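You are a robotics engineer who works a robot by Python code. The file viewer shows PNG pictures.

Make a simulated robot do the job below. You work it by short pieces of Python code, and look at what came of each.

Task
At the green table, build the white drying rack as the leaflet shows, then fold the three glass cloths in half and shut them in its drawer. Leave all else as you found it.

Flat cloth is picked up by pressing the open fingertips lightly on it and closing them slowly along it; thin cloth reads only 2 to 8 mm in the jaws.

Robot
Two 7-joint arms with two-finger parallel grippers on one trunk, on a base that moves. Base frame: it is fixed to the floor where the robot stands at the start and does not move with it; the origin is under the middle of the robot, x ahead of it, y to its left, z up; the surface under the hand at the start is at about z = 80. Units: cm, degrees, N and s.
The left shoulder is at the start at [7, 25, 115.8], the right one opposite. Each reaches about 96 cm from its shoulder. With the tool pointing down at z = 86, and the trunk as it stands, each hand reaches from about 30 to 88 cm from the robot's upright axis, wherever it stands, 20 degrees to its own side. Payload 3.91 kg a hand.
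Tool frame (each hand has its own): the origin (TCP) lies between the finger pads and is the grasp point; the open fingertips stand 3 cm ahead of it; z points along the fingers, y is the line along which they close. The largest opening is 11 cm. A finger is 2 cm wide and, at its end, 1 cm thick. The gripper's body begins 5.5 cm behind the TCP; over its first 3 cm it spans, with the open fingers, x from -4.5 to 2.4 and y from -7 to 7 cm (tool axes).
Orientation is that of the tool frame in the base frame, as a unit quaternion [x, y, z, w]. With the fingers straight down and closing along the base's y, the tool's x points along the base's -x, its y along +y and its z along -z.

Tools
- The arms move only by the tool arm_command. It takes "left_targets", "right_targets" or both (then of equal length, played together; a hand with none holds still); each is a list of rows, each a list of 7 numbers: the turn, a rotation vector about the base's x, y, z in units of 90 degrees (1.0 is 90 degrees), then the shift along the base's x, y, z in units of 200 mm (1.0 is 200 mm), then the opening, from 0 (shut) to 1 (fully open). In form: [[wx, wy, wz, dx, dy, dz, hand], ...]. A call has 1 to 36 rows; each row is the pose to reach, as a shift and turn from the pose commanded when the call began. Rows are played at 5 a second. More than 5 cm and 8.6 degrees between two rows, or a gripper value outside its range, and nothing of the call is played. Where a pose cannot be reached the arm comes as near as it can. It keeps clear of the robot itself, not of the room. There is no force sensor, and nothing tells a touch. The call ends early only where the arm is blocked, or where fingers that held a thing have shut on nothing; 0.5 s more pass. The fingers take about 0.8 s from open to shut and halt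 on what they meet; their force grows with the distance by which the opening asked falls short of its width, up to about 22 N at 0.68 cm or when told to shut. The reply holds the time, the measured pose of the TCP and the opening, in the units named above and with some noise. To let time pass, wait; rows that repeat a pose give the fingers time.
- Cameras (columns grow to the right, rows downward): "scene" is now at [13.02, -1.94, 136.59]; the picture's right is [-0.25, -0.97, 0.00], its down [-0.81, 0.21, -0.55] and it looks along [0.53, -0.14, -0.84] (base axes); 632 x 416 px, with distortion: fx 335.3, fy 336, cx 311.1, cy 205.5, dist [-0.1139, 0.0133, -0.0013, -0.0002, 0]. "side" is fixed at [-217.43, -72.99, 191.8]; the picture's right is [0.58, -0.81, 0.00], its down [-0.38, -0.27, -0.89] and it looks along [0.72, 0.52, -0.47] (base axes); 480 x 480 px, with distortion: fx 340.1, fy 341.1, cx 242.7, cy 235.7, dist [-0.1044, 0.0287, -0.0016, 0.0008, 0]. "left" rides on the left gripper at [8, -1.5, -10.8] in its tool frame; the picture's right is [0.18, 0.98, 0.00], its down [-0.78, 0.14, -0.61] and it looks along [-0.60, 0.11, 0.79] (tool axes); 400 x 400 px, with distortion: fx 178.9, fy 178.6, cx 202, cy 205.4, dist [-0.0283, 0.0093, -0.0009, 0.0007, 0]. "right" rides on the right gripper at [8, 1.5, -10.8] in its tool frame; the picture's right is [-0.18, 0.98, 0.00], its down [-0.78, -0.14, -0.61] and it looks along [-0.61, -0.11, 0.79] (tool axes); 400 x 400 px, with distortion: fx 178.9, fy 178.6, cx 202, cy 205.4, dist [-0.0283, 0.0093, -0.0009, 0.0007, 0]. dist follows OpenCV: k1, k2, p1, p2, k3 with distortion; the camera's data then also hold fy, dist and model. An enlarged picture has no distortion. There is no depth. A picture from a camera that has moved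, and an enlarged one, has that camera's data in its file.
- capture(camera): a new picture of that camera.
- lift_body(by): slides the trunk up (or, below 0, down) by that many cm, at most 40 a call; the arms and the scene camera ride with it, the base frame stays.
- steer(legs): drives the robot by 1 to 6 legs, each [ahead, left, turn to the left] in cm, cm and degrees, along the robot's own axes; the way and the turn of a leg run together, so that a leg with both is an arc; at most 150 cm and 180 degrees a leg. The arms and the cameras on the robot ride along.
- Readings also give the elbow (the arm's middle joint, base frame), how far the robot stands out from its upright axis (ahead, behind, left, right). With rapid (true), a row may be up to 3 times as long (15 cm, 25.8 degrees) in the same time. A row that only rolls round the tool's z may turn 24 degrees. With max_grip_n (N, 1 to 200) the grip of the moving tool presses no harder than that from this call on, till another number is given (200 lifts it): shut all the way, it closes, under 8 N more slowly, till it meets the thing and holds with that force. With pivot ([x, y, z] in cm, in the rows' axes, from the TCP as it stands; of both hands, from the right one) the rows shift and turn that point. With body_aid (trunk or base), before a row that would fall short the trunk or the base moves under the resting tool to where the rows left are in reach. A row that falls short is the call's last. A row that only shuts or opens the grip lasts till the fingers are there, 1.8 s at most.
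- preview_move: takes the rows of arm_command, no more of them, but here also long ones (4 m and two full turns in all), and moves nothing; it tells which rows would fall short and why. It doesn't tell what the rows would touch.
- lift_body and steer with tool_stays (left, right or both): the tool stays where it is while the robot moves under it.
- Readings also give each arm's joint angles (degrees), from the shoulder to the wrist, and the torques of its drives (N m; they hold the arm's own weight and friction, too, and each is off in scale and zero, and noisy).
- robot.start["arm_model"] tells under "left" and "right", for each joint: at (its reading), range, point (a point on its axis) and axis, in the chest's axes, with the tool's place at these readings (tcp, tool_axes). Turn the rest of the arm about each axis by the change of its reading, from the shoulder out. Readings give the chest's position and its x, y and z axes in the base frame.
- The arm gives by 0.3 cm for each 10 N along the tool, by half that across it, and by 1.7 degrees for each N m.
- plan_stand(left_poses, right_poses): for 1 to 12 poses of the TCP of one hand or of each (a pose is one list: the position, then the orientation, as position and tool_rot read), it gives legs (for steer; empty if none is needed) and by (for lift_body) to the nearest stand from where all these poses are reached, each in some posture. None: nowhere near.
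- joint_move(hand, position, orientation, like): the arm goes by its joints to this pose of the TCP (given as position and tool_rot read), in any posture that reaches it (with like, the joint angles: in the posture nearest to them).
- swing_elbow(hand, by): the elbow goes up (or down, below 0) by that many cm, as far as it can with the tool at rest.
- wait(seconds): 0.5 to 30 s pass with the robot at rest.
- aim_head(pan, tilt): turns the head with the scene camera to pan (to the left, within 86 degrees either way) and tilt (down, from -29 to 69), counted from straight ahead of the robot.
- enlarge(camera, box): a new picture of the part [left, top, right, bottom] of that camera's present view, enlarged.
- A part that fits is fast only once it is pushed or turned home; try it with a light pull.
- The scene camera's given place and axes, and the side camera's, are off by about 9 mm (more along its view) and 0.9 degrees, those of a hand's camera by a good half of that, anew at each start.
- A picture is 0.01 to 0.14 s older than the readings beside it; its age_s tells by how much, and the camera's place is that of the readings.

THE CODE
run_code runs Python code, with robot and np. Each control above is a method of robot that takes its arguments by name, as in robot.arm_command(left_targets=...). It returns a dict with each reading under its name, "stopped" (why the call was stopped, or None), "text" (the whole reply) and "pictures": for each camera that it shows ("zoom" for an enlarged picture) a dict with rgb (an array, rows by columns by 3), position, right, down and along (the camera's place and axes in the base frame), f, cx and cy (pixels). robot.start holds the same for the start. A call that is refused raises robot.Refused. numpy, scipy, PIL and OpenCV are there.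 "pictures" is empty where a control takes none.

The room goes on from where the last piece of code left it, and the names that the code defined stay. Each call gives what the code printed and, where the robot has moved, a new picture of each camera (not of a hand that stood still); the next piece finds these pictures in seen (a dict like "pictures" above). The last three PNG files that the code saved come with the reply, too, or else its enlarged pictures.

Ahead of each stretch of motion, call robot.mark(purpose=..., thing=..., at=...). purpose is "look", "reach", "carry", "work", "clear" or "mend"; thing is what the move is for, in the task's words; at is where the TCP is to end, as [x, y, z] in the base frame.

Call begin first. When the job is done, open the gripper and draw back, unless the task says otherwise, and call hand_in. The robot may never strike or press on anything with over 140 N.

Request:
begin()

```text
The code runs in /workdir/runs/start0.
t: 0.0
left_position: [47.69, 16.04, 86.77]
left_tool_rot: [-0.002, 1.0, 0.002, -0.002]
left_finger_gap: 11.0
left_joint angles: [62.3, 42.3, -73.6, 119.1, 70.9, -97.4, 72.9]
left_joint torques: [16.75, 3.06, 5.98, 3.32, 0.2, 0.04, 0.03]
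left_elbow: [34.61, 50.5, 102.0]
right_position: [53.47, -21.95, 87.58]
right_tool_rot: [0.001, 1.0, -0.003, -0.003]
right_finger_gap: 11.0
right_joint angles: [42.1, 35.5, -40.8, 110.6, 57.4, -115.3, 50.9]
right_joint torques: [15.32, 5.02, 5.2, 4.45, -0.15, 0.02, -0.02]
right_elbow: [30.51, -47.09, 92.1]
trunk travel left (down, up): [-59.3, 34.7]
robot x, y, heading: [0.01, -0.02, -0.1]
stands out: [59.0, 29.0, 58.0, 56.0]
chest position: [0.42, -0.01, 115.81]
chest axes: [[1.0, 0.0, -0.0037], [0.0, 1.0, 0.0], [0.0037, 0.0, 1.0]]
head pan, tilt: [-14.5, 56.4]
at 0 s; pictures: scene, right, left, side
```

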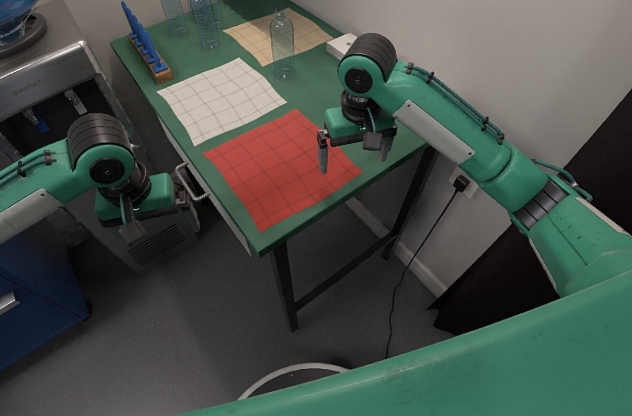

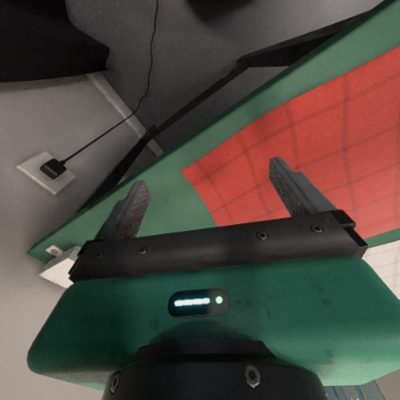

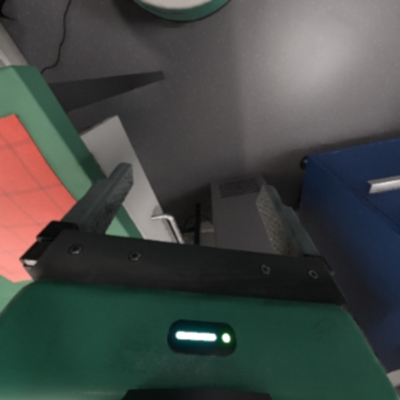

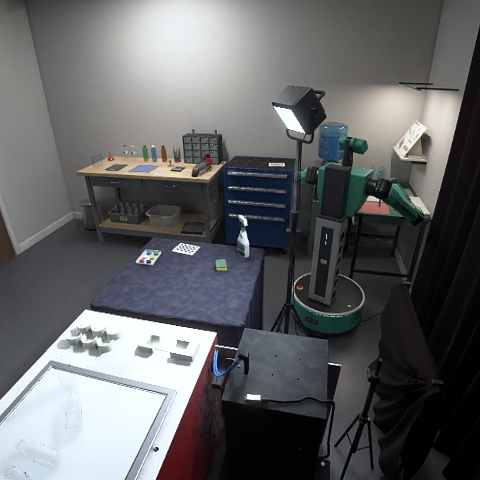

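```python
import json
print(robot.start.keys())
print(robot.start['arm_model'])
from PIL import Image
def save(p,name,scale=1):
    im=Image.fromarray(p['rgb'])
    if scale!=1: im=im.resize((int(im.width*scale),int(im.height*scale)),Image.LANCZOS)
    im.save(name)
r=robot.enlarge(camera='side',box=[330,90,450,230]); save(r['pictures']['zoom'],'a.png')
r=robot.enlarge(camera='scene',box=[100,0,380,140]); save(r['pictures']['zoom'],'b.png')
print({k:v for k,v in r['pictures']['zoom'].items() if k!='rgb'}, r['pictures']['zoom']['rgb'].shape)
print(r['text'])
```

```text
dict_keys(['stopped', 'text', 't', 'left_position', 'left_tool_rot', 'left_finger_gap', 'left_joint angles', 'left_joint torques', 'left_elbow', 'right_position', 'right_tool_rot', 'right_finger_gap', 'right_joint angles', 'right_joint torques', 'right_elbow', 'trunk travel left (down, up)', 'robot x, y, heading', 'stands out', 'chest position', 'chest axes', 'head pan, tilt', 'pictures', 'arm_model'])
{'left': {'at': [62.35, 42.33, -73.57, 119.13, 70.92, -97.38, 72.89], 'range': [[-66.0, 170.0], [-23.0, 147.0], [-147.0, 147.0], [2.0, 144.0], [-164.0, 164.0], [-115.0, 115.0], [-172.0, 172.0]], 'point': [[6.58, 17.44, 0.06], [6.58, 25.0, 0.06], [14.45, 33.08, -4.03], [34.23, 50.52, -13.67], [39.55, 39.79, -12.82], [46.98, 15.96, -9.67], [47.0, 15.98, -15.17]], 'axis': [[0.0, -1.0, 0.0], [0.4609, 0.0, 0.8875], [-0.6561, -0.6734, 0.3407], [-0.273, -0.2092, -0.939], [-0.2952, 0.9472, -0.1252], [-0.9545, -0.2981, -0.0043], [-0.0031, -0.0044, 1.0]], 'slides': [False, False, False, False, False, False, False], 'tcp': [47.04, 16.04, -28.67], 'tool_axes': [[-1.0, -0.0041, -0.0032], [-0.0041, 1.0, 0.0044], [0.0031, 0.0044, -1.0]]}, 'right': {'at': [42.05, 35.47, -40.83, 110.58, 57.4, -115.34, 50.89], 'range': [[-66.0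, 170.0], [-23.0, 147.0], [-147.0, 147.0], [2.0, 144.0], [-164.0, 164.0], [-115.0, 115.0], [-172.0, 172.0]], 'point': [[6.58, -17.44, 0.06], [6.58, -25.0, 0.06], [13.15, -31.96, -7.17], [30.11, -47.14, -23.59], [38.47, -39.54, -19.53], [52.83, -21.86, -8.82], [52.83, -21.89, -14.32]], 'axis': [[0.0, -1.0, 0.0], [-0.7401, 0.0, -0.6725], [0.5477, -0.5803, -0.6027], [0.1886, -0.6162, 0.7647], [0.5706, 0.7025, 0.4253], [0.775, -0.632, 0.0042], [0.0014, -0.0049, -1.0]], 'slides': [False, False, False, False, False, False, False], 'tcp': [52.85, -21.96, -27.82], 'tool_axes': [[-1.0, 0.0016, -0.0014], [0.0016, 1.0, -0.0049], [0.0014, -0.0049, -1.0]]}}
{'position': array([ 13.02,  -1.94, 136.59]), 'right': array([-2.500e-01, -9.682e-01,  9.000e-04]), 'down': array([-0.8088,  0.2083, -0.5499]), 'along': array([ 0.5323, -0.1382, -0.8352]), 'f': 694.6, 'cx': 481.9, 'cy': 509.3, 'age_s': 0.026} (415, 632, 3)
2.07 times; it has an f, cx and cy of its own
at 0 s; pictures: a.png, b.png
```

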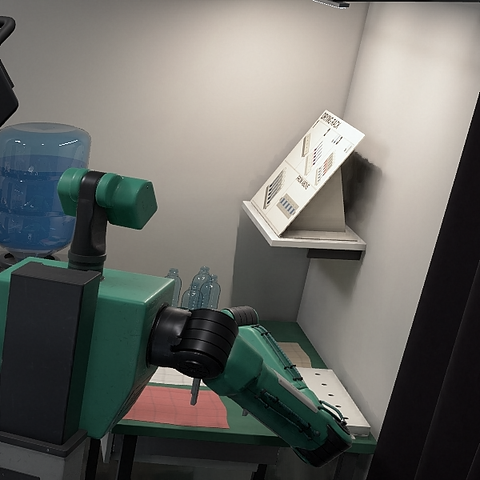

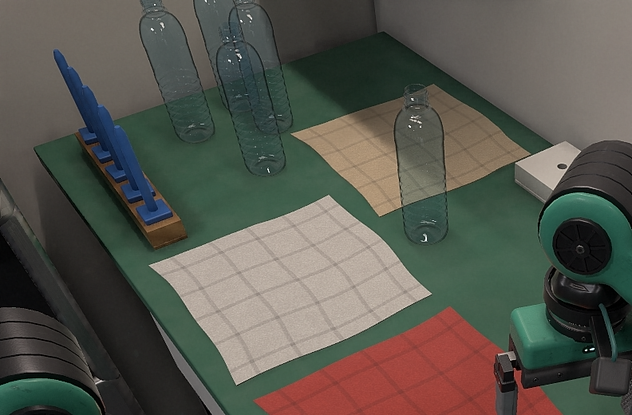

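```python
import cv2
DIST={'scene':(335.3,336,311.1,205.5,[-0.1139,0.0133,-0.0013,-0.0002,0]),
'side':(340.1,341.1,242.7,235.7,[-0.1044,0.0287,-0.0016,0.0008,0]),
'left':(178.9,178.6,202,205.4,[-0.0283,0.0093,-0.0009,0.0007,0]),
'right':(178.9,178.6,202,205.4,[-0.0283,0.0093,-0.0009,0.0007,0])}
print({k:v for k,v in robot.start['pictures']['scene'].items() if k!='rgb'})
def Kd(p):
    fy=p.get('fy',p['f']); K=np.array([[p['f'],0,p['cx']],[0,fy,p['cy']],[0,0,1.]])
    d=np.array(p.get('dist',[0,0,0,0,0]),float)
    return K,d
def Rm(p): return np.array([p['right'],p['down'],p['along']],float).T
def ray(p,uv):
    K,d=Kd(p)
    n=cv2.undistortPointsIter(np.array([[uv]],float),K,d,None,None,(3,100,1e-8))[0,0]
    v=Rm(p)@np.array([n[0],n[1],1.]); return np.array(p['position'],float),v/np.linalg.norm(v)
def onz(p,uv,z):
    o,v=ray(p,uv); return o+v*(z-o[2])/v[2]
def proj(p,X):
    K,d=Kd(p); X=np.atleast_2d(np.array(X,float))
    c=(X-np.array(p['position']))@Rm(p)
    uv,_=cv2.projectPoints(c,np.zeros(3),np.zeros(3),K,d); return uv[:,0]
def tri(obs):
    A=np.zeros((3,3));b=np.zeros(3);rs=[]
    for p,uv in obs:
        o,v=ray(p,uv);M=np.eye(3)-np.outer(v,v);A+=M;b+=M@o;rs.append((o,M))
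    X=np.linalg.solve(A,b);return X,[round(float(np.linalg.norm(M@(X-o))),2) for o,M in rs]
np.set_printoptions(precision=2,suppress=True,linewidth=160)
S0=robot.start['pictures']
for n,uv in dict(c_near=(258,250),c_left=(111,43),c_right=(432,140),red1=(203,153),red2=(297,108),red3=(363,172),red4=(261,232),w1=(157,92),w2=(239,58),w3=(287,102),w4=(194,146),t1=(223,31),t2=(289,8),t3=(333,38),t4=(263,66)).items():
    print(n,onz(S0['scene'],uv,80))
print(ray(S0['side'],(410,140)))
robot.mark(purpose='look',thing='leaflet',at=[53.5,-22,87.6])
r=robot.aim_head(pan=-32,tilt=15)
print(r['text'])
```

```text
{'position': array([ 13.02,  -1.94, 136.59]), 'right': array([-2.500e-01, -9.682e-01,  9.000e-04]), 'down': array([-0.8088,  0.2083, -0.5499]), 'along': array([ 0.5323, -0.1382, -0.8352]), 'f': 335.3, 'cx': 311.1, 'cy': 205.5, 'fy': 336.0, 'dist': array([-0.1139,  0.0133, -0.0013, -0.0002,  0.    ]), 'model': 'radial', 'age_s': 0.026}
c_near [41.94  0.78 80.  ]
c_left [127.39  36.58  80.  ]
c_right [ 59.88 -43.7   80.  ]
red1 [69.13  9.06 80.  ]
red2 [ 78.46 -15.21  80.  ]
red3 [ 54.69 -24.39  80.  ]
red4 [45.58 -0.43 80.  ]
w1 [95.31 20.14 80.  ]
w2 [104.7  -3.7  80. ]
w3 [ 81.37 -13.25  80.  ]
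w4 [71.92 10.99 80.  ]
t1 [121.95  -0.48  80.  ]
t2 [131.42 -24.53  80.  ]
t3 [108.15 -33.66  80.  ]
t4 [98.7  -9.89 80.  ]
(array([-217.43,  -72.99,  191.8 ]), array([ 0.97,  0.16, -0.18]))
t: 1.5
left_position: [47.69, 16.07, 86.79]
left_tool_rot: [-0.002, 1.0, 0.002, -0.003]
left_finger_gap: 11.0
left_joint angles: [62.4, 42.4, -73.5, 119.1, 71.0, -97.4, 72.9]
left_joint torques: [16.69, 2.64, 7.62, 3.99, 0.22, 0.01, -0.03]
left_elbow: [34.61, 50.5, 102.0]
right_position: [53.47, -21.93, 87.59]
right_tool_rot: [0.001, 1.0, -0.003, -0.004]
right_finger_gap: 11.0
right_joint angles: [42.1, 35.4, -40.8, 110.5, 57.4, -115.4, 50.9]
right_joint torques: [14.94, 5.8, 5.54, 4.47, -0.13, 0.03, -0.07]
right_elbow: [30.51, -47.09, 92.1]
trunk travel left (down, up): [-59.3, 34.7]
robot x, y, heading: [0.01, -0.02, -0.1]
stands out: [59.0, 29.0, 58.0, 55.0]
chest position: [0.42, -0.02, 115.81]
chest axes: [[1.0, 0.0, -0.0037], [0.0, 1.0, 0.0], [0.0037, 0.0, 1.0]]
head pan, tilt: [-32.0, 15.0]
at 1 s; pictures: scene, side
```

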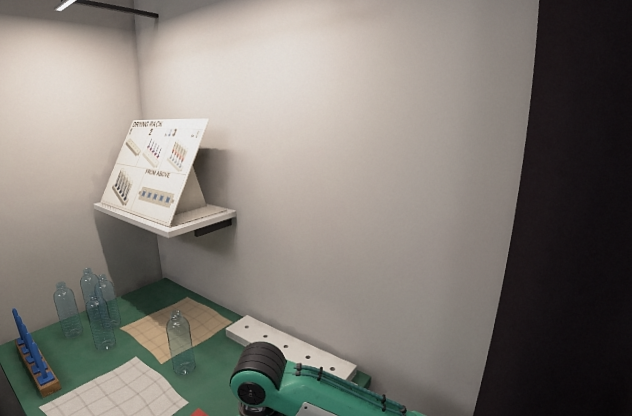

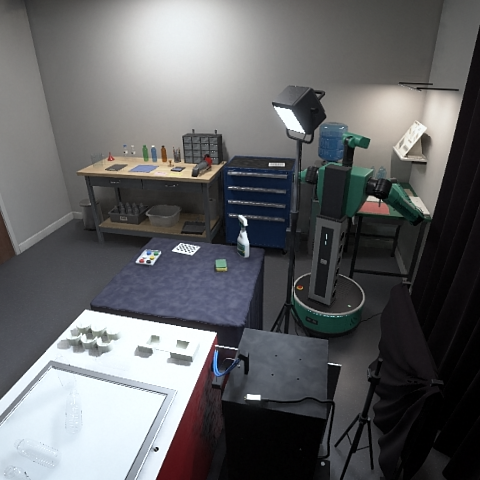

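```python
S1=seen['scene']
def zoom(cam,box,name=None,scale=1):
    r=robot.enlarge(camera=cam,box=[int(b) for b in box]); p=r['pictures']['zoom']
    if name: save(p,name,scale)
    return p
Z1=zoom('scene',[90,110,230,230],'a.png',2)
Z2=zoom('scene',[110,115,210,180],'b.png',2)
Z3=zoom('scene',[100,160,200,225],'c.png',2)
```

```text
at 1 s; pictures: a.png, b.png, c.png
```

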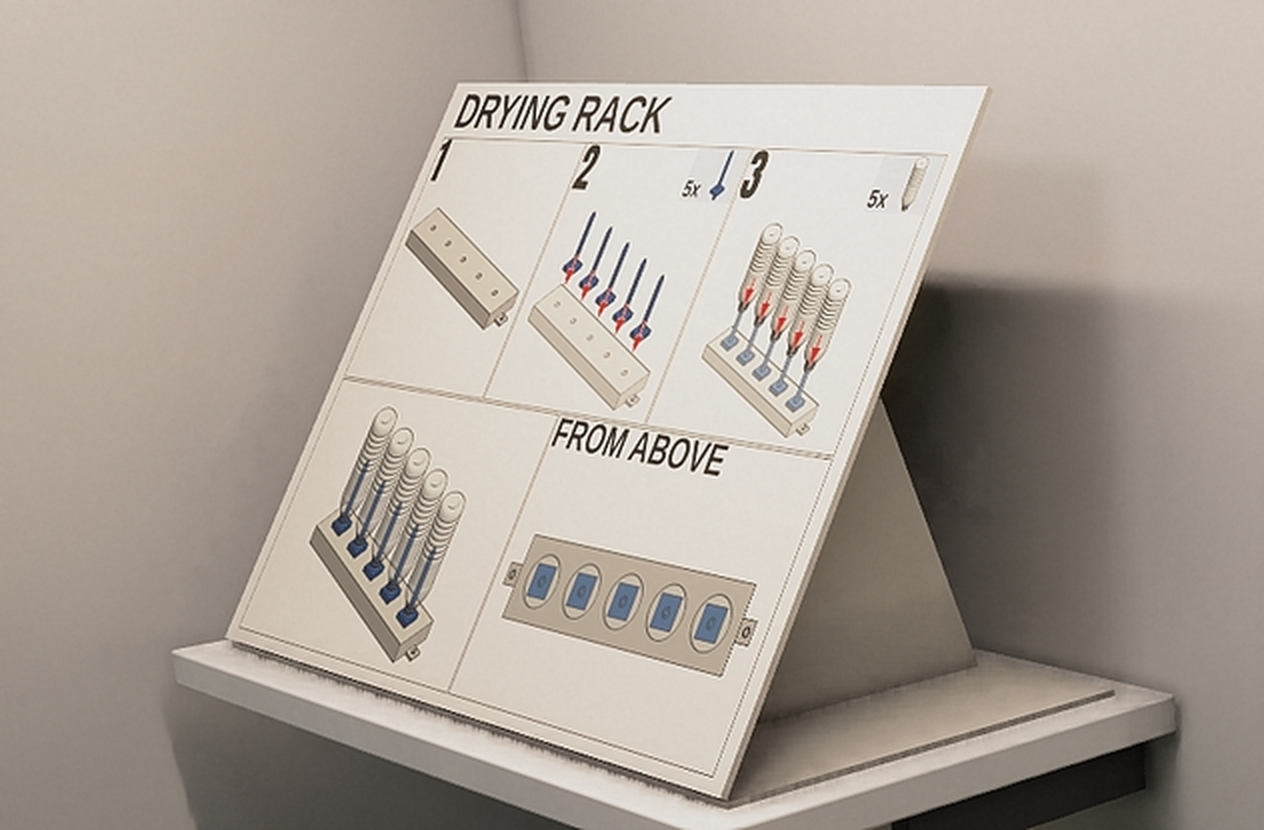

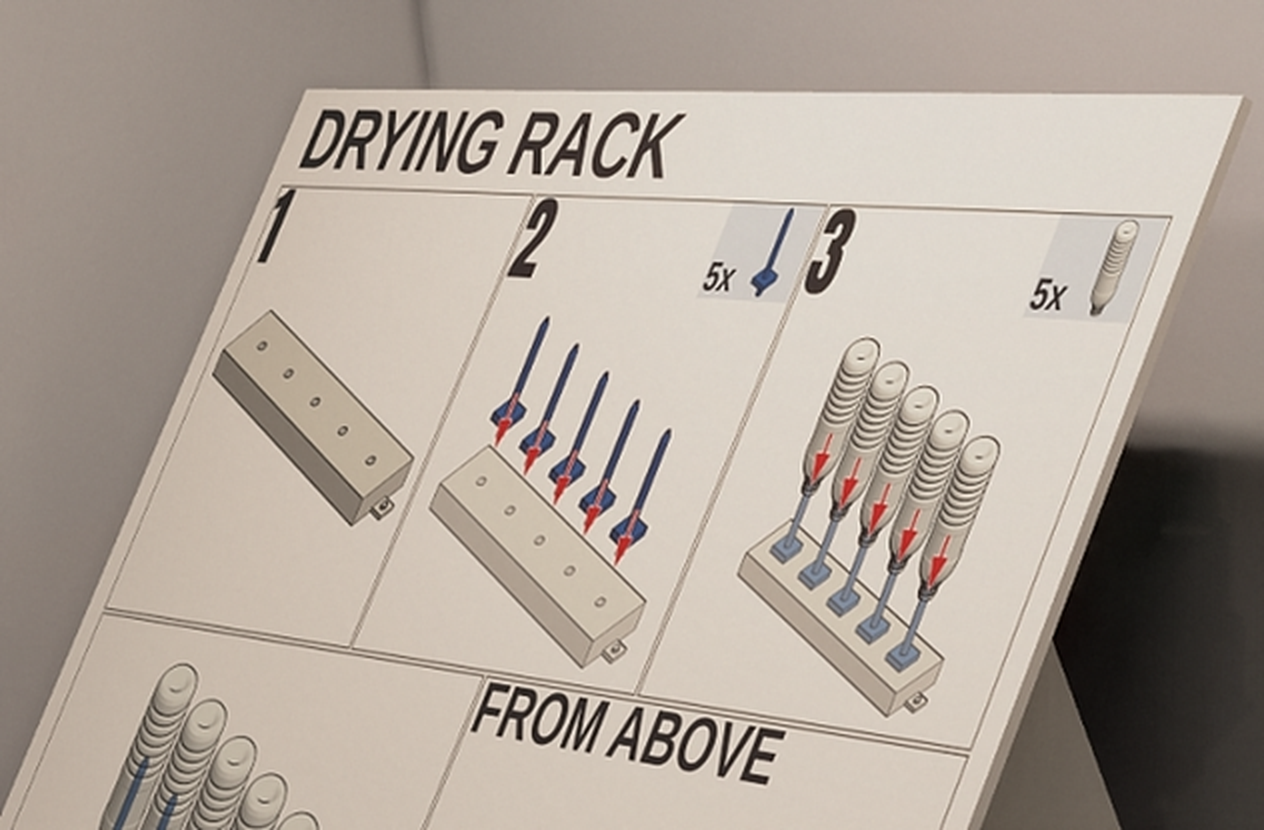

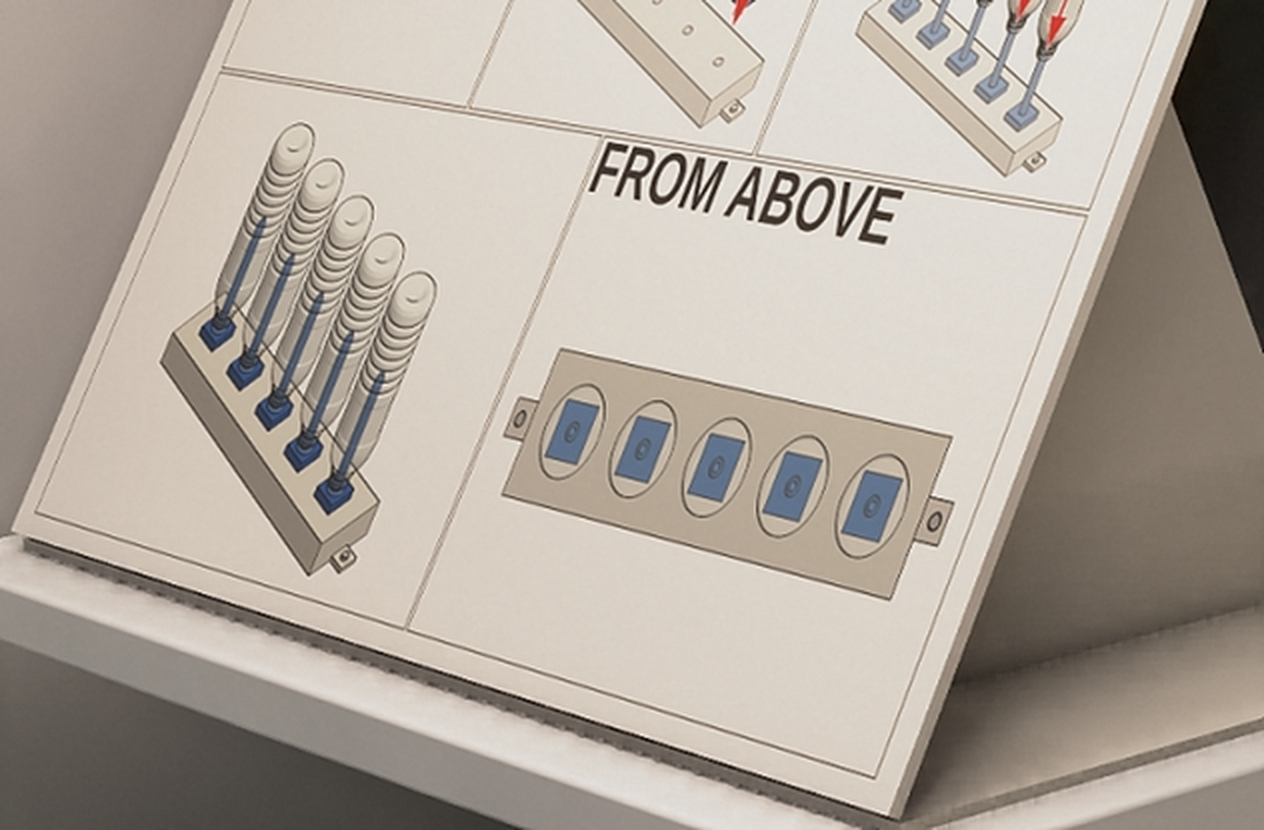

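```python
Z4=zoom('scene',[215,300,385,410],'a.png',2)
Z5=zoom('scene',[0,255,230,410],'b.png',2)
Z6=zoom('scene',[0,300,110,400],'c.png',2)
```

```text
at 1 s; pictures: a.png, b.png, c.png
```

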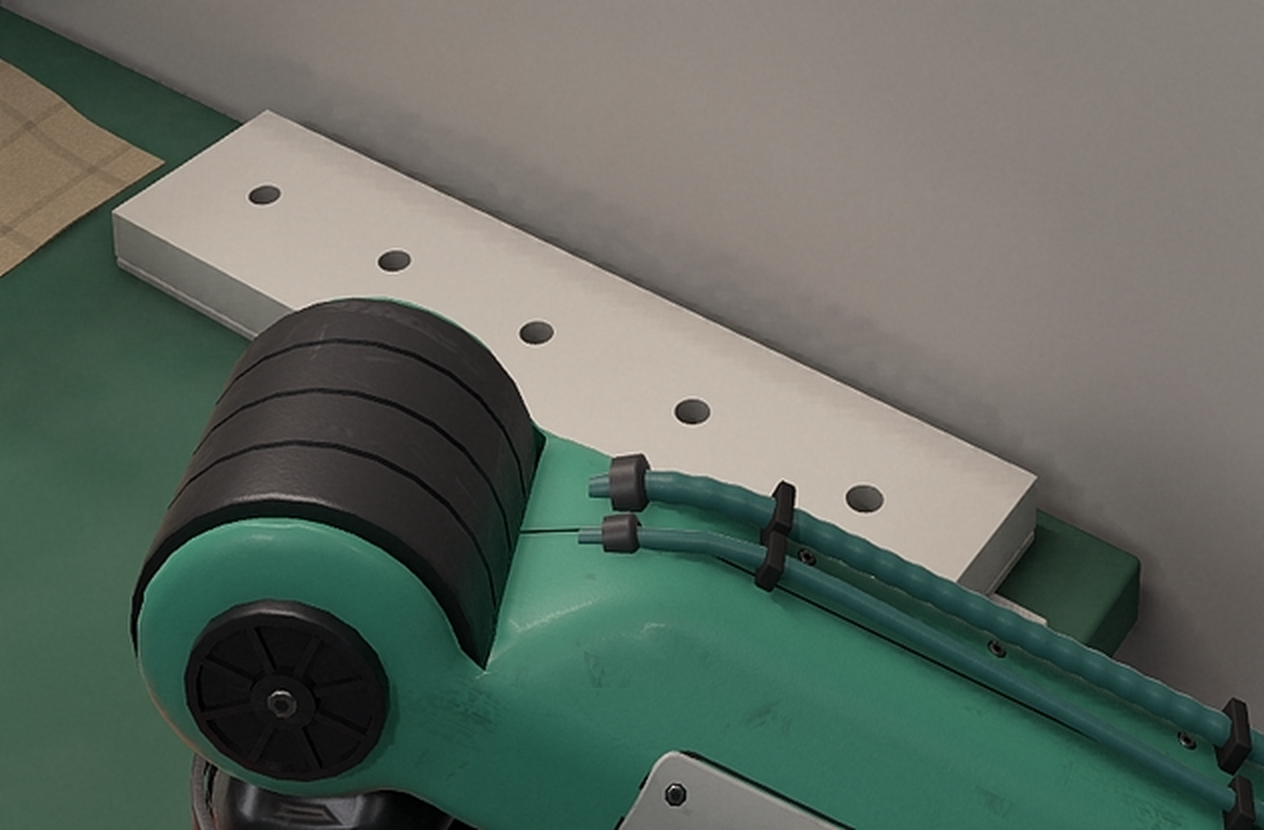

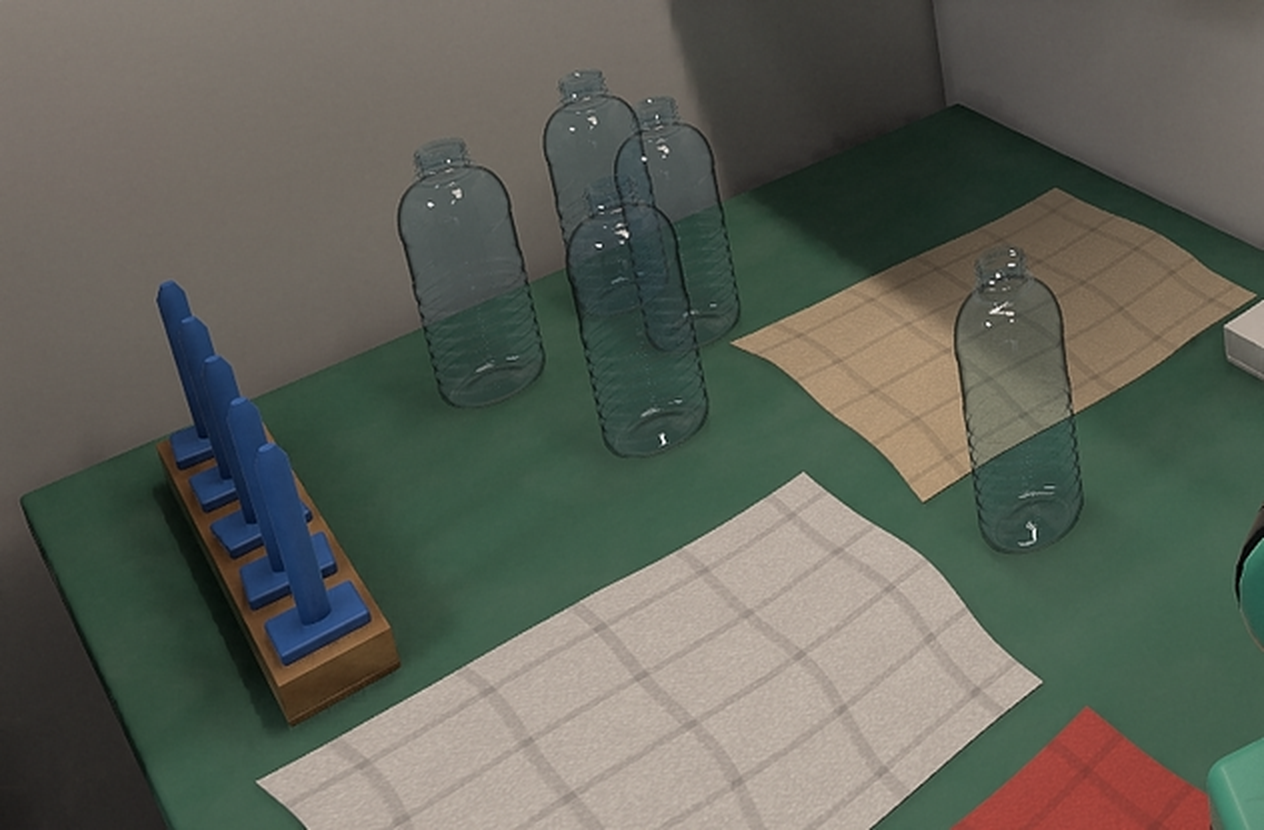

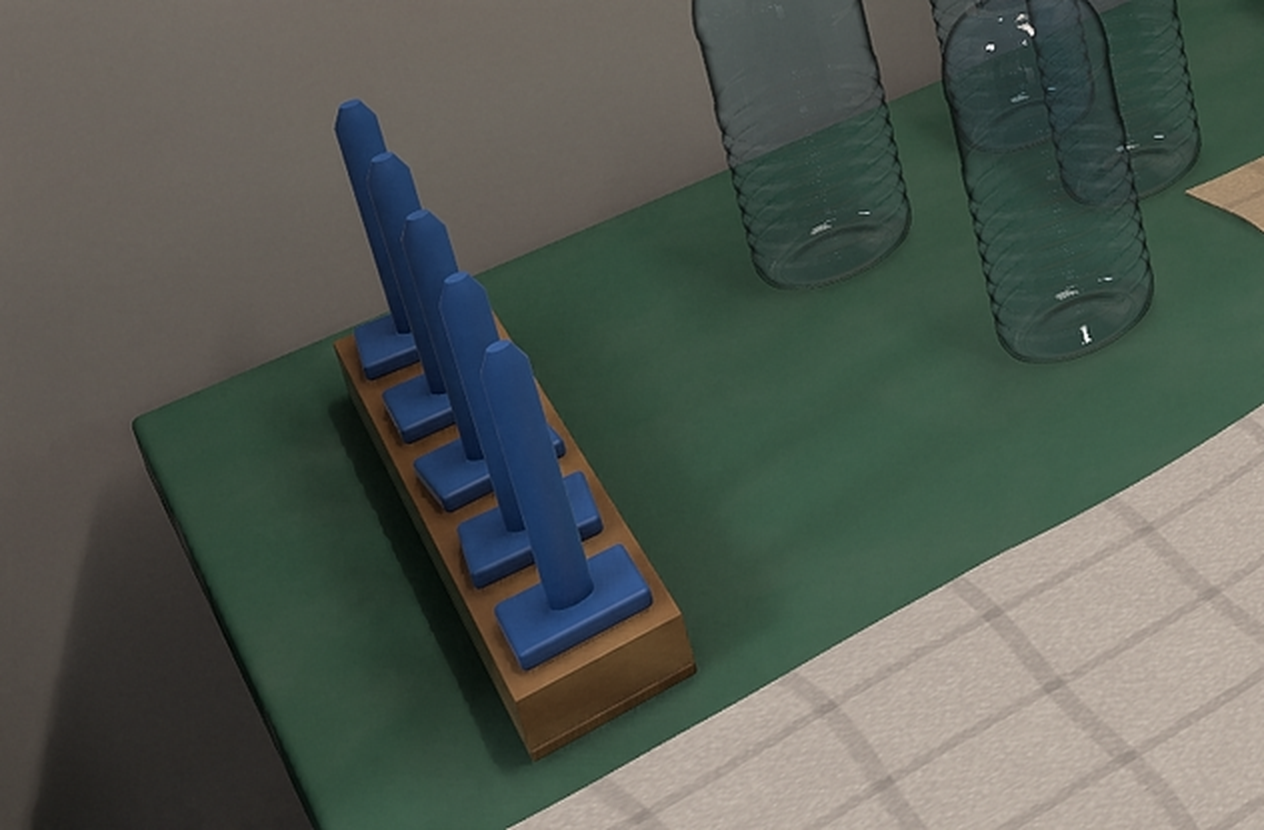

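```python
robot.mark(purpose='look',thing='drawer and floor beside the table',at=[47.7,16,86.8])
r=robot.aim_head(pan=35,tilt=45)
S2=r['pictures']['scene']; save(S2,'a.png',2)
Zs=zoom('side',[200,110,440,350],'b.png',2)
```

```text
Traceback (most recent call last):
  File "code5", line 3, in <module>
    S2=r['pictures']['scene']; save(S2,'a.png',2)
       ~~~~~~~~~~~~~^^^^^^^^^
KeyError: 'scene'
at 3 s; pictures: scene, side
```

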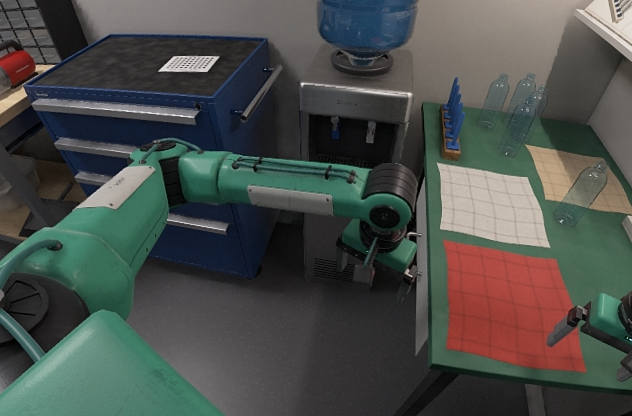

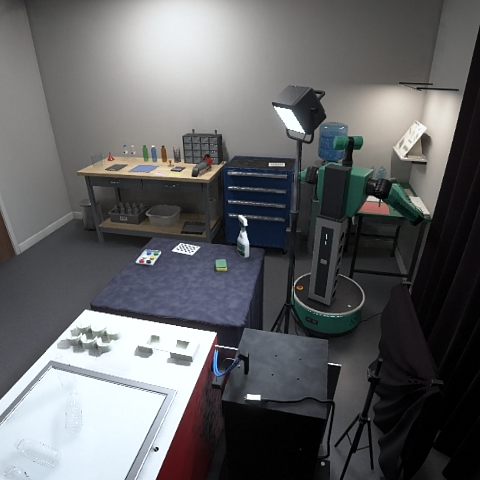

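```python
S2=seen['scene']; save(S2,'a.png',2)
Zs=zoom('side',[200,110,440,350],'b.png',2)
Z7=zoom('scene',[380,60,632,416],'c.png',2)
print({k:v for k,v in S2.items() if k!='rgb'})
for n,uv in dict(c_near=(429,364),c_left=(422,102),c_far=(590,125)).items():
    print(n,onz(S2,uv,80))
for n,uv in dict(coolerL=(302,276),coolerR=(372,290),cab=(254,279),cabL=(120,255),cab_back=(300,222)).items():
    print(n,onz(S2,uv,0))
```

```text
{'position': array([ 12.91,   5.19, 138.27]), 'right': array([ 0.57, -0.82, -0.  ]), 'down': array([-0.58, -0.41, -0.71]), 'along': array([ 0.58,  0.41, -0.71]), 'f': 335.3, 'cx': 311.1, 'cy': 205.5, 'fy': 336.0, 'dist': array([-0.11,  0.01, -0.  , -0.  ,  0.  ]), 'model': 'radial', 'age_s': 0.048}
c_near [40.49 -0.05 80.  ]
c_left [126.94  35.83  80.  ]
c_far [152.03 -21.21  80.  ]
coolerL [83.54 60.42  0.  ]
coolerR [95.97 28.84  0.  ]
cab [68.82 78.3   0.  ]
cabL [ 37.62 145.77   0.  ]
cab_back [111.28  82.     0.  ]
at 3 s; pictures: a.png, b.png, c.png
```

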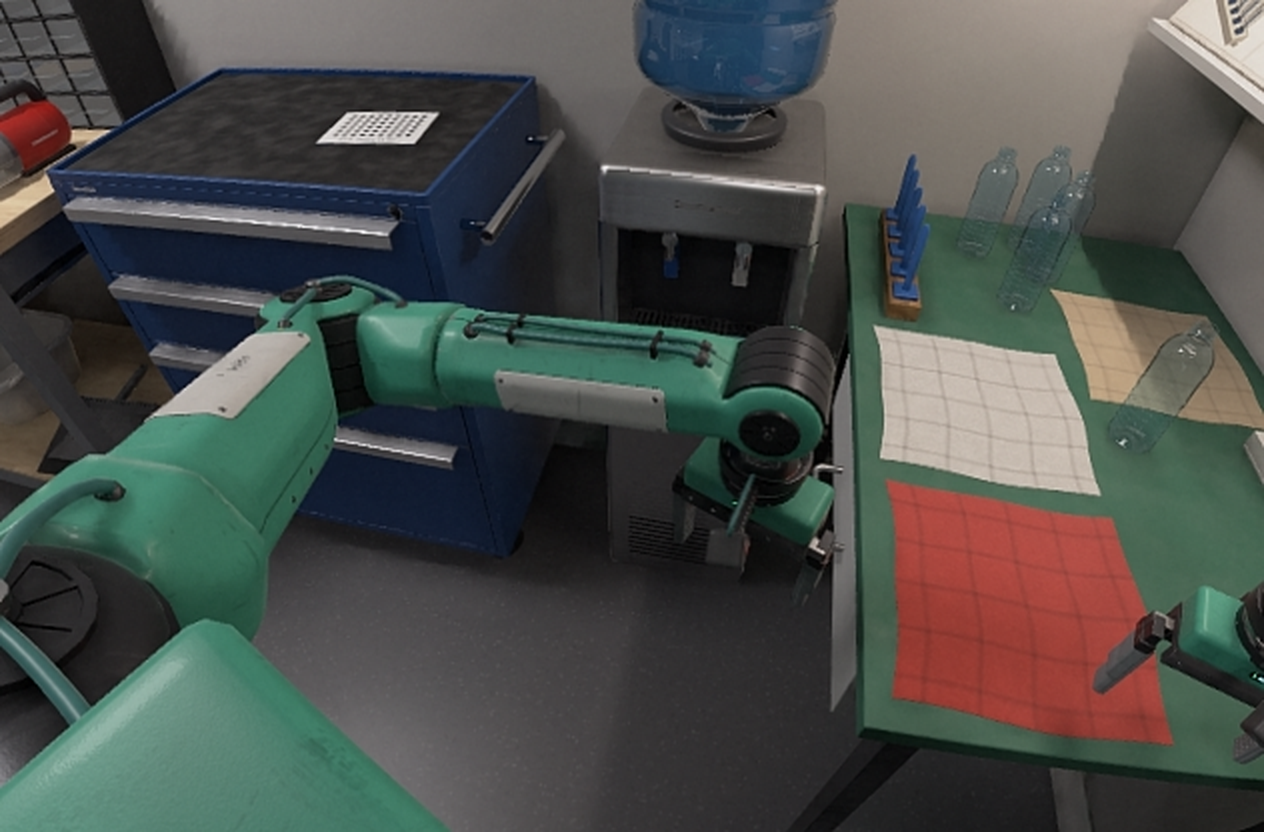

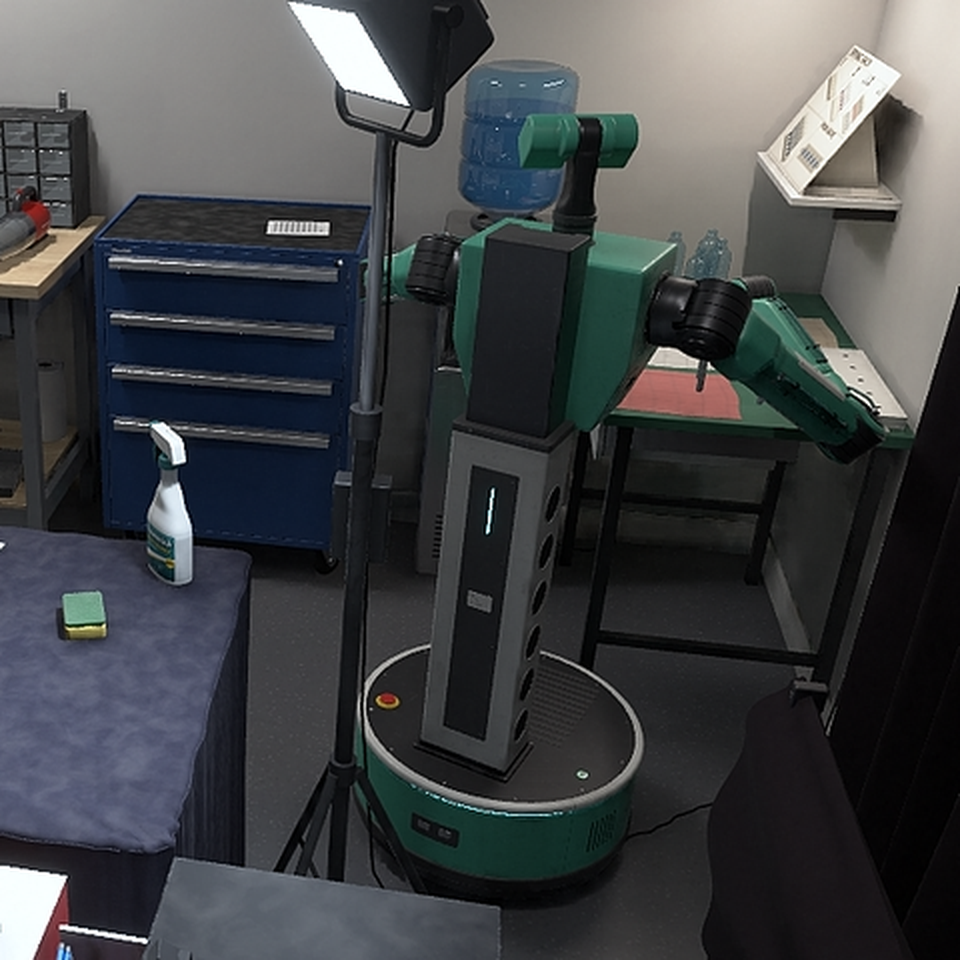

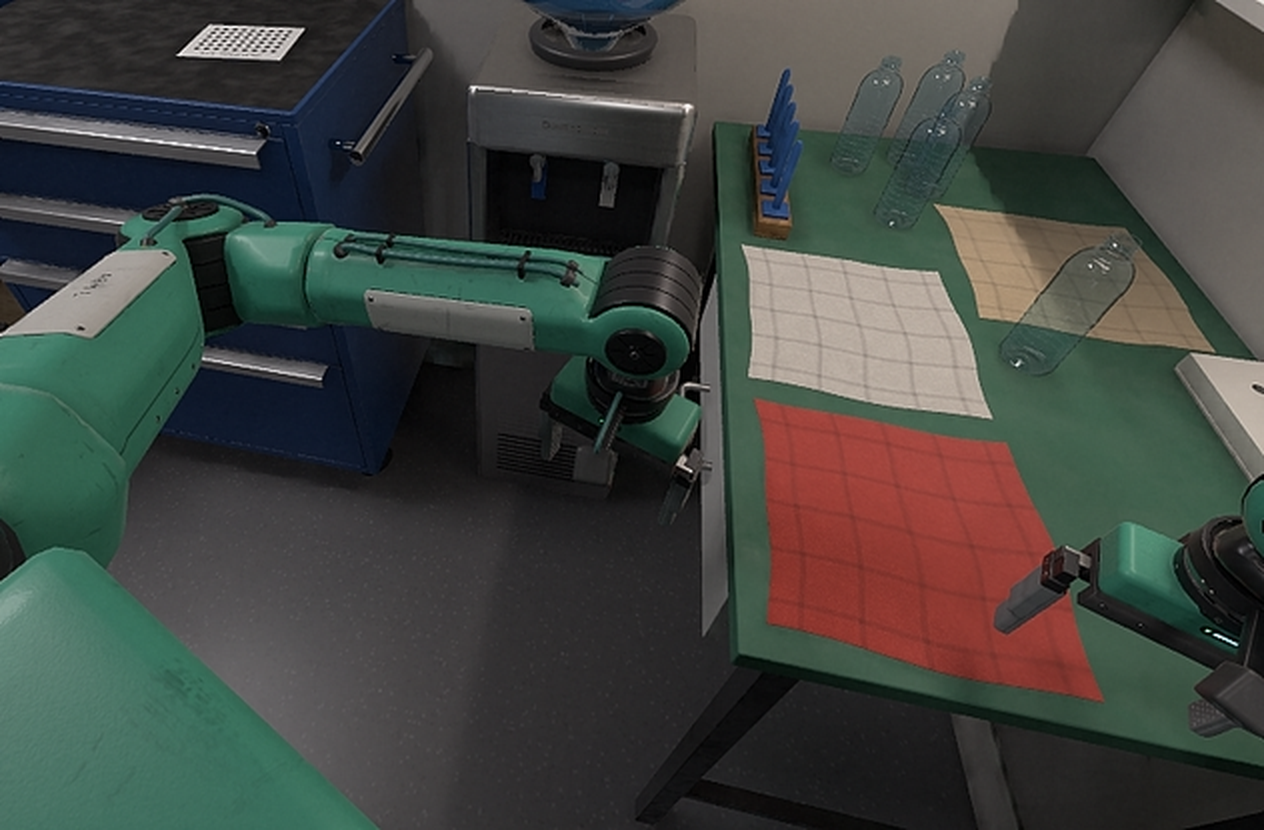

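```python
O=np.array([41.0,0.2,0]); TH=np.radians(22.6)
def Rz(a): 
    c,s=np.cos(a),np.sin(a); return np.array([[c,-s,0],[s,c,0],[0,0,1.]])
def toT(X): return (np.array(X,float)-O)@Rz(TH)
def toB(U): return np.array(U,float)@Rz(TH).T+O
h=lambda x,y:((x+.5)/2-.5,(y+.5)/2-.5)
print('robot',toT([0,0,0]))
for n,uv in dict(c_near=(737,658),c_left=(714,122),c_far=(1093,157),red1=(756,399),red2=(1006,442),red3=(1103,700),red4=(769,623),w1=(742,245),w2=(938,271),w3=(991,418),w4=(749,376),t1=(934,205),t2=(1124,221),t3=(1215,350),t4=(980,319),hold1=(755,236),hold2=(787,239),b1=(1025,355),b2=(893,217),b3=(848,164)).items():
    print(n,toT(onz(Z7,h(*uv),80)))
print('Z5')
for n,uv in dict(c_left=(21,497),c_far=(958,104),w1=(257,781),w2=(803,473),w3=(1042,682),t1=(731,343),t2=(1056,188),t3=(1257,295),t4=(924,501),hold1=(292,725),hold2=(400,664),b1=(1030,520),b2=(655,425),b3=(490,378),b4=(693,322)).items():
    print(n,toT(onz(Z5,h(*uv),80)))
print('Z4')
for n,uv in dict(rb=(118,265),tc=(1139,561)).items(): print(n,toT(onz(Z4,h(*uv),80)))
def vert(p,uv,xy):
    o,v=ray(p,uv); t=np.dot(np.array(xy[:2])-o[:2],v[:2])/np.dot(v[:2],v[:2]); return o+t*v
rb=onz(Z4,h(118,265),80); zt=vert(Z4,h(113,211),rb)[2]; print('rack top',zt)
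for uv in [(113,211),(267,110),(1036,476),(264,195),(394,261),(537,333),(692,412),(864,498)]: print(toT(onz(Z4,h(*uv),zt)))
hb=onz(Z6,h(535,761),80); zh=vert(Z6,h(519,702),hb)[2]; print('holder top',zh)
for uv in [(519,702),(681,613),(334,345)]: print(toT(onz(Z6,h(*uv),zh)))
for uv in [(495,606),(524,653),(653,591),(622,544),(571,598)]: print('fl',toT(onz(Z6,h(*uv),zh+.8)))
pb=onz(Z6,h(571,598),zh+.8); zp=vert(Z6,h(498,347),pb)[2]; print('tip',zp)
for uv in [(498,347),(455,278),(417,215),(382,158),(349,105)]: print(toT(onz(Z6,h(*uv),zp)))
b1=onz(Z5,h(1030,520),80); print('bottle top',vert(Z5,h(1001,259),b1))
side=seen['side']
print('shelf',[ (toT(x),e) for x,e in [tri([(Z1,h(730,806)),(Zs,h(795,193))]),tri([(Z1,h(1172,696)),(Zs,h(901,201))]),tri([(Z1,h(172,650)),(Zs,h(757,153))]),tri([(Z1,h(992,87)),(Zs,h(901,73))])]])
print('table corner',[(toT(x),e) for x,e in [tri([(Z4,h(1139,561)),(Zs,h(914,434))])]])
print('cooler',[(toT(x),e) for x,e in [tri([(Z7,h(469,88)),(Zs,h(447,222))])]])
print('cab',[(toT(x),e) for x,e in [tri([(S2,h(427,194)),(Zs,h(349,254))]),tri([(S2,h(48,170)),(Zs,h(93,241))])]])
print('lamp foot',toT(onz(Zs,h(340,900),0)),toT(onz(side,(270,334),0)),toT(onz(side,(290,335),0)))
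print('leg',toT(onz(S0['scene'],(294,331),0)),toT(onz(S0['scene'],(386,259),0)))
```

```text
robot [-37.93  15.57   0.  ]
c_near [-0.74 -0.38 80.  ]
c_left [93.31 -0.2  80.  ]
c_far [ 94.31 -62.27  80.  ]
red1 [28.22 -3.65 80.  ]
red2 [ 27.82 -29.28  80.  ]
red3 [  2.25 -28.81  80.  ]
red4 [ 2.8  -3.21 80.  ]
w1 [56.98 -3.44 80.  ]
w2 [ 56.71 -29.33  80.  ]
w3 [ 30.96 -28.7   80.  ]
w4 [31.6  -3.06 80.  ]
t1 [ 73.5  -32.69  80.  ]
t2 [ 75.03 -59.25  80.  ]
t3 [ 47.88 -58.23  80.  ]
t4 [ 47.69 -32.14  80.  ]
hold1 [59.57 -5.39 80.  ]
hold2 [59.81 -9.86 80.  ]
b1 [ 42.09 -35.58  80.  ]
b2 [ 68.83 -25.91  80.  ]
b3 [ 83.25 -21.68  80.  ]
Z5
c_left [91.47  0.95 80.  ]
c_far [ 91.96 -59.41  80.  ]
w1 [56.1  -1.88 80.  ]
w2 [ 55.54 -27.12  80.  ]
w3 [ 30.59 -26.75  80.  ]
t1 [ 72.28 -30.52  80.  ]
t2 [ 71.69 -55.85  80.  ]
t3 [ 46.8  -55.51  80.  ]
t4 [ 47.35 -30.14  80.  ]
hold1 [58.6  -3.76 80.  ]
hold2 [58.64 -8.08 80.  ]
b1 [ 40.88 -32.91  80.  ]
b2 [ 67.54 -23.77  80.  ]
b3 [ 81.51 -19.4   80.  ]
b4 [ 76.95 -30.07  80.  ]
Z4
rb [ 42.82 -49.33  80.  ]
tc [  0.2  -59.61  80.  ]
rack top 82.66747788894435
[ 42.84 -49.31  82.67]
[ 42.91 -58.3   82.67]
[  3.82 -58.39  82.67]
[ 38.44 -53.8   82.67]
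[ 30.89 -53.81  82.67]
[ 23.32 -53.84  82.67]
[ 15.81 -53.83  82.67]
[  8.3  -53.89  82.67]
holder top 82.42585827018493
[58.48 -3.76 82.43]
[58.54 -8.08 82.43]
[86.29 -4.44 82.43]
fl [62.97 -4.31 83.23]
fl [59.68 -4.31 83.23]
fl [59.35 -7.67 83.23]
fl [62.8  -7.72 83.23]
fl [61.28 -5.93 83.23]
tip 93.48792391675893
[61.28 -5.9  93.49]
[66.93 -6.03 93.49]
[72.52 -6.2  93.49]
[78.04 -6.35 93.49]
[83.62 -6.49 93.49]
bottle top [ 91.37 -14.62  97.35]
shelf [(array([ 49.45, -39.85, 116.28]), [0.5, 0.5]), (array([ 48.72, -61.74, 115.83]), [0.6, 0.6]), (array([103.22, -40.84, 113.65]), [0.19, 0.19]), (array([ 51.41, -56.14, 142.87]), [0.18, 0.18])]
table corner [(array([  0.3 , -60.42,  80.66]), [1.04, 1.04])]
cooler [(array([ 48.83,  34.95, 104.43]), [1.37, 1.37])]
cab [(array([51.71, 59.12, 95.62]), [0.45, 0.45]), (array([ 47.75, 124.21,  96.7 ]), [1.34, 1.34])]
lamp foot [-70.21  41.78   0.  ] [-68.23  55.54   0.  ] [-65.91  40.01   0.  ]
leg [ 1.6  -4.22  0.  ] [  2.22 -54.99   0.  ]
at 3 s; pictures: none, as the robot has not moved
```

```python
from scipy.spatial.transform import Rotation as Rot, Slerp
r=robot.preview_move(right_targets=[[0,0,0,0.2,-1,0.5,1],[0,0,0,2.5,-1,0.5,1]])
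print(r)
print(robot.plan_stand(right_poses=[list(toB([83,-6,92]))+[0,1,0,0],list(toB([8,-54,92]))+[0,1,0,0]]))
import inspect
print([m for m in dir(robot) if not m.startswith('_')])
Zc=zoom('scene',[280,0,440,105],'a.png',2)
Zd=zoom('scene',[290,180,460,400],'b.png',2)
Ze=zoom('left',[0,0,400,400],'c.png',2)
```

```text
{'stopped': None, 'text': 'right hand would fall short: row 2 (row 2: the arm is stretched; short by 21.3 cm and 0.0 degrees; no clear posture reaches the last pose from here; it does with the base 30.0 cm ahead and 0.0 to the left; with body_aid the robot looks for a place from which the rows are in reach)', 'right hand would fall short': 'row 2 (row 2: the arm is stretched; short by 21.3 cm and 0.0 degrees; no clear posture reaches the last pose from here; it does with the base 30.0 cm ahead and 0.0 to the left; with body_aid the robot looks for a place from which the rows are in reach)', 'pictures': {}}
{'stopped': None, 'text': 'legs: [[52.5, 37.5, 0.0]]\nby: 0.0', 'legs': [[52.5, 37.5, 0.0]], 'by': 0.0, 'pictures': {}}
['Refused', 'start']
at 3 s; pictures: scene, side, a.png, b.png, c.png
```

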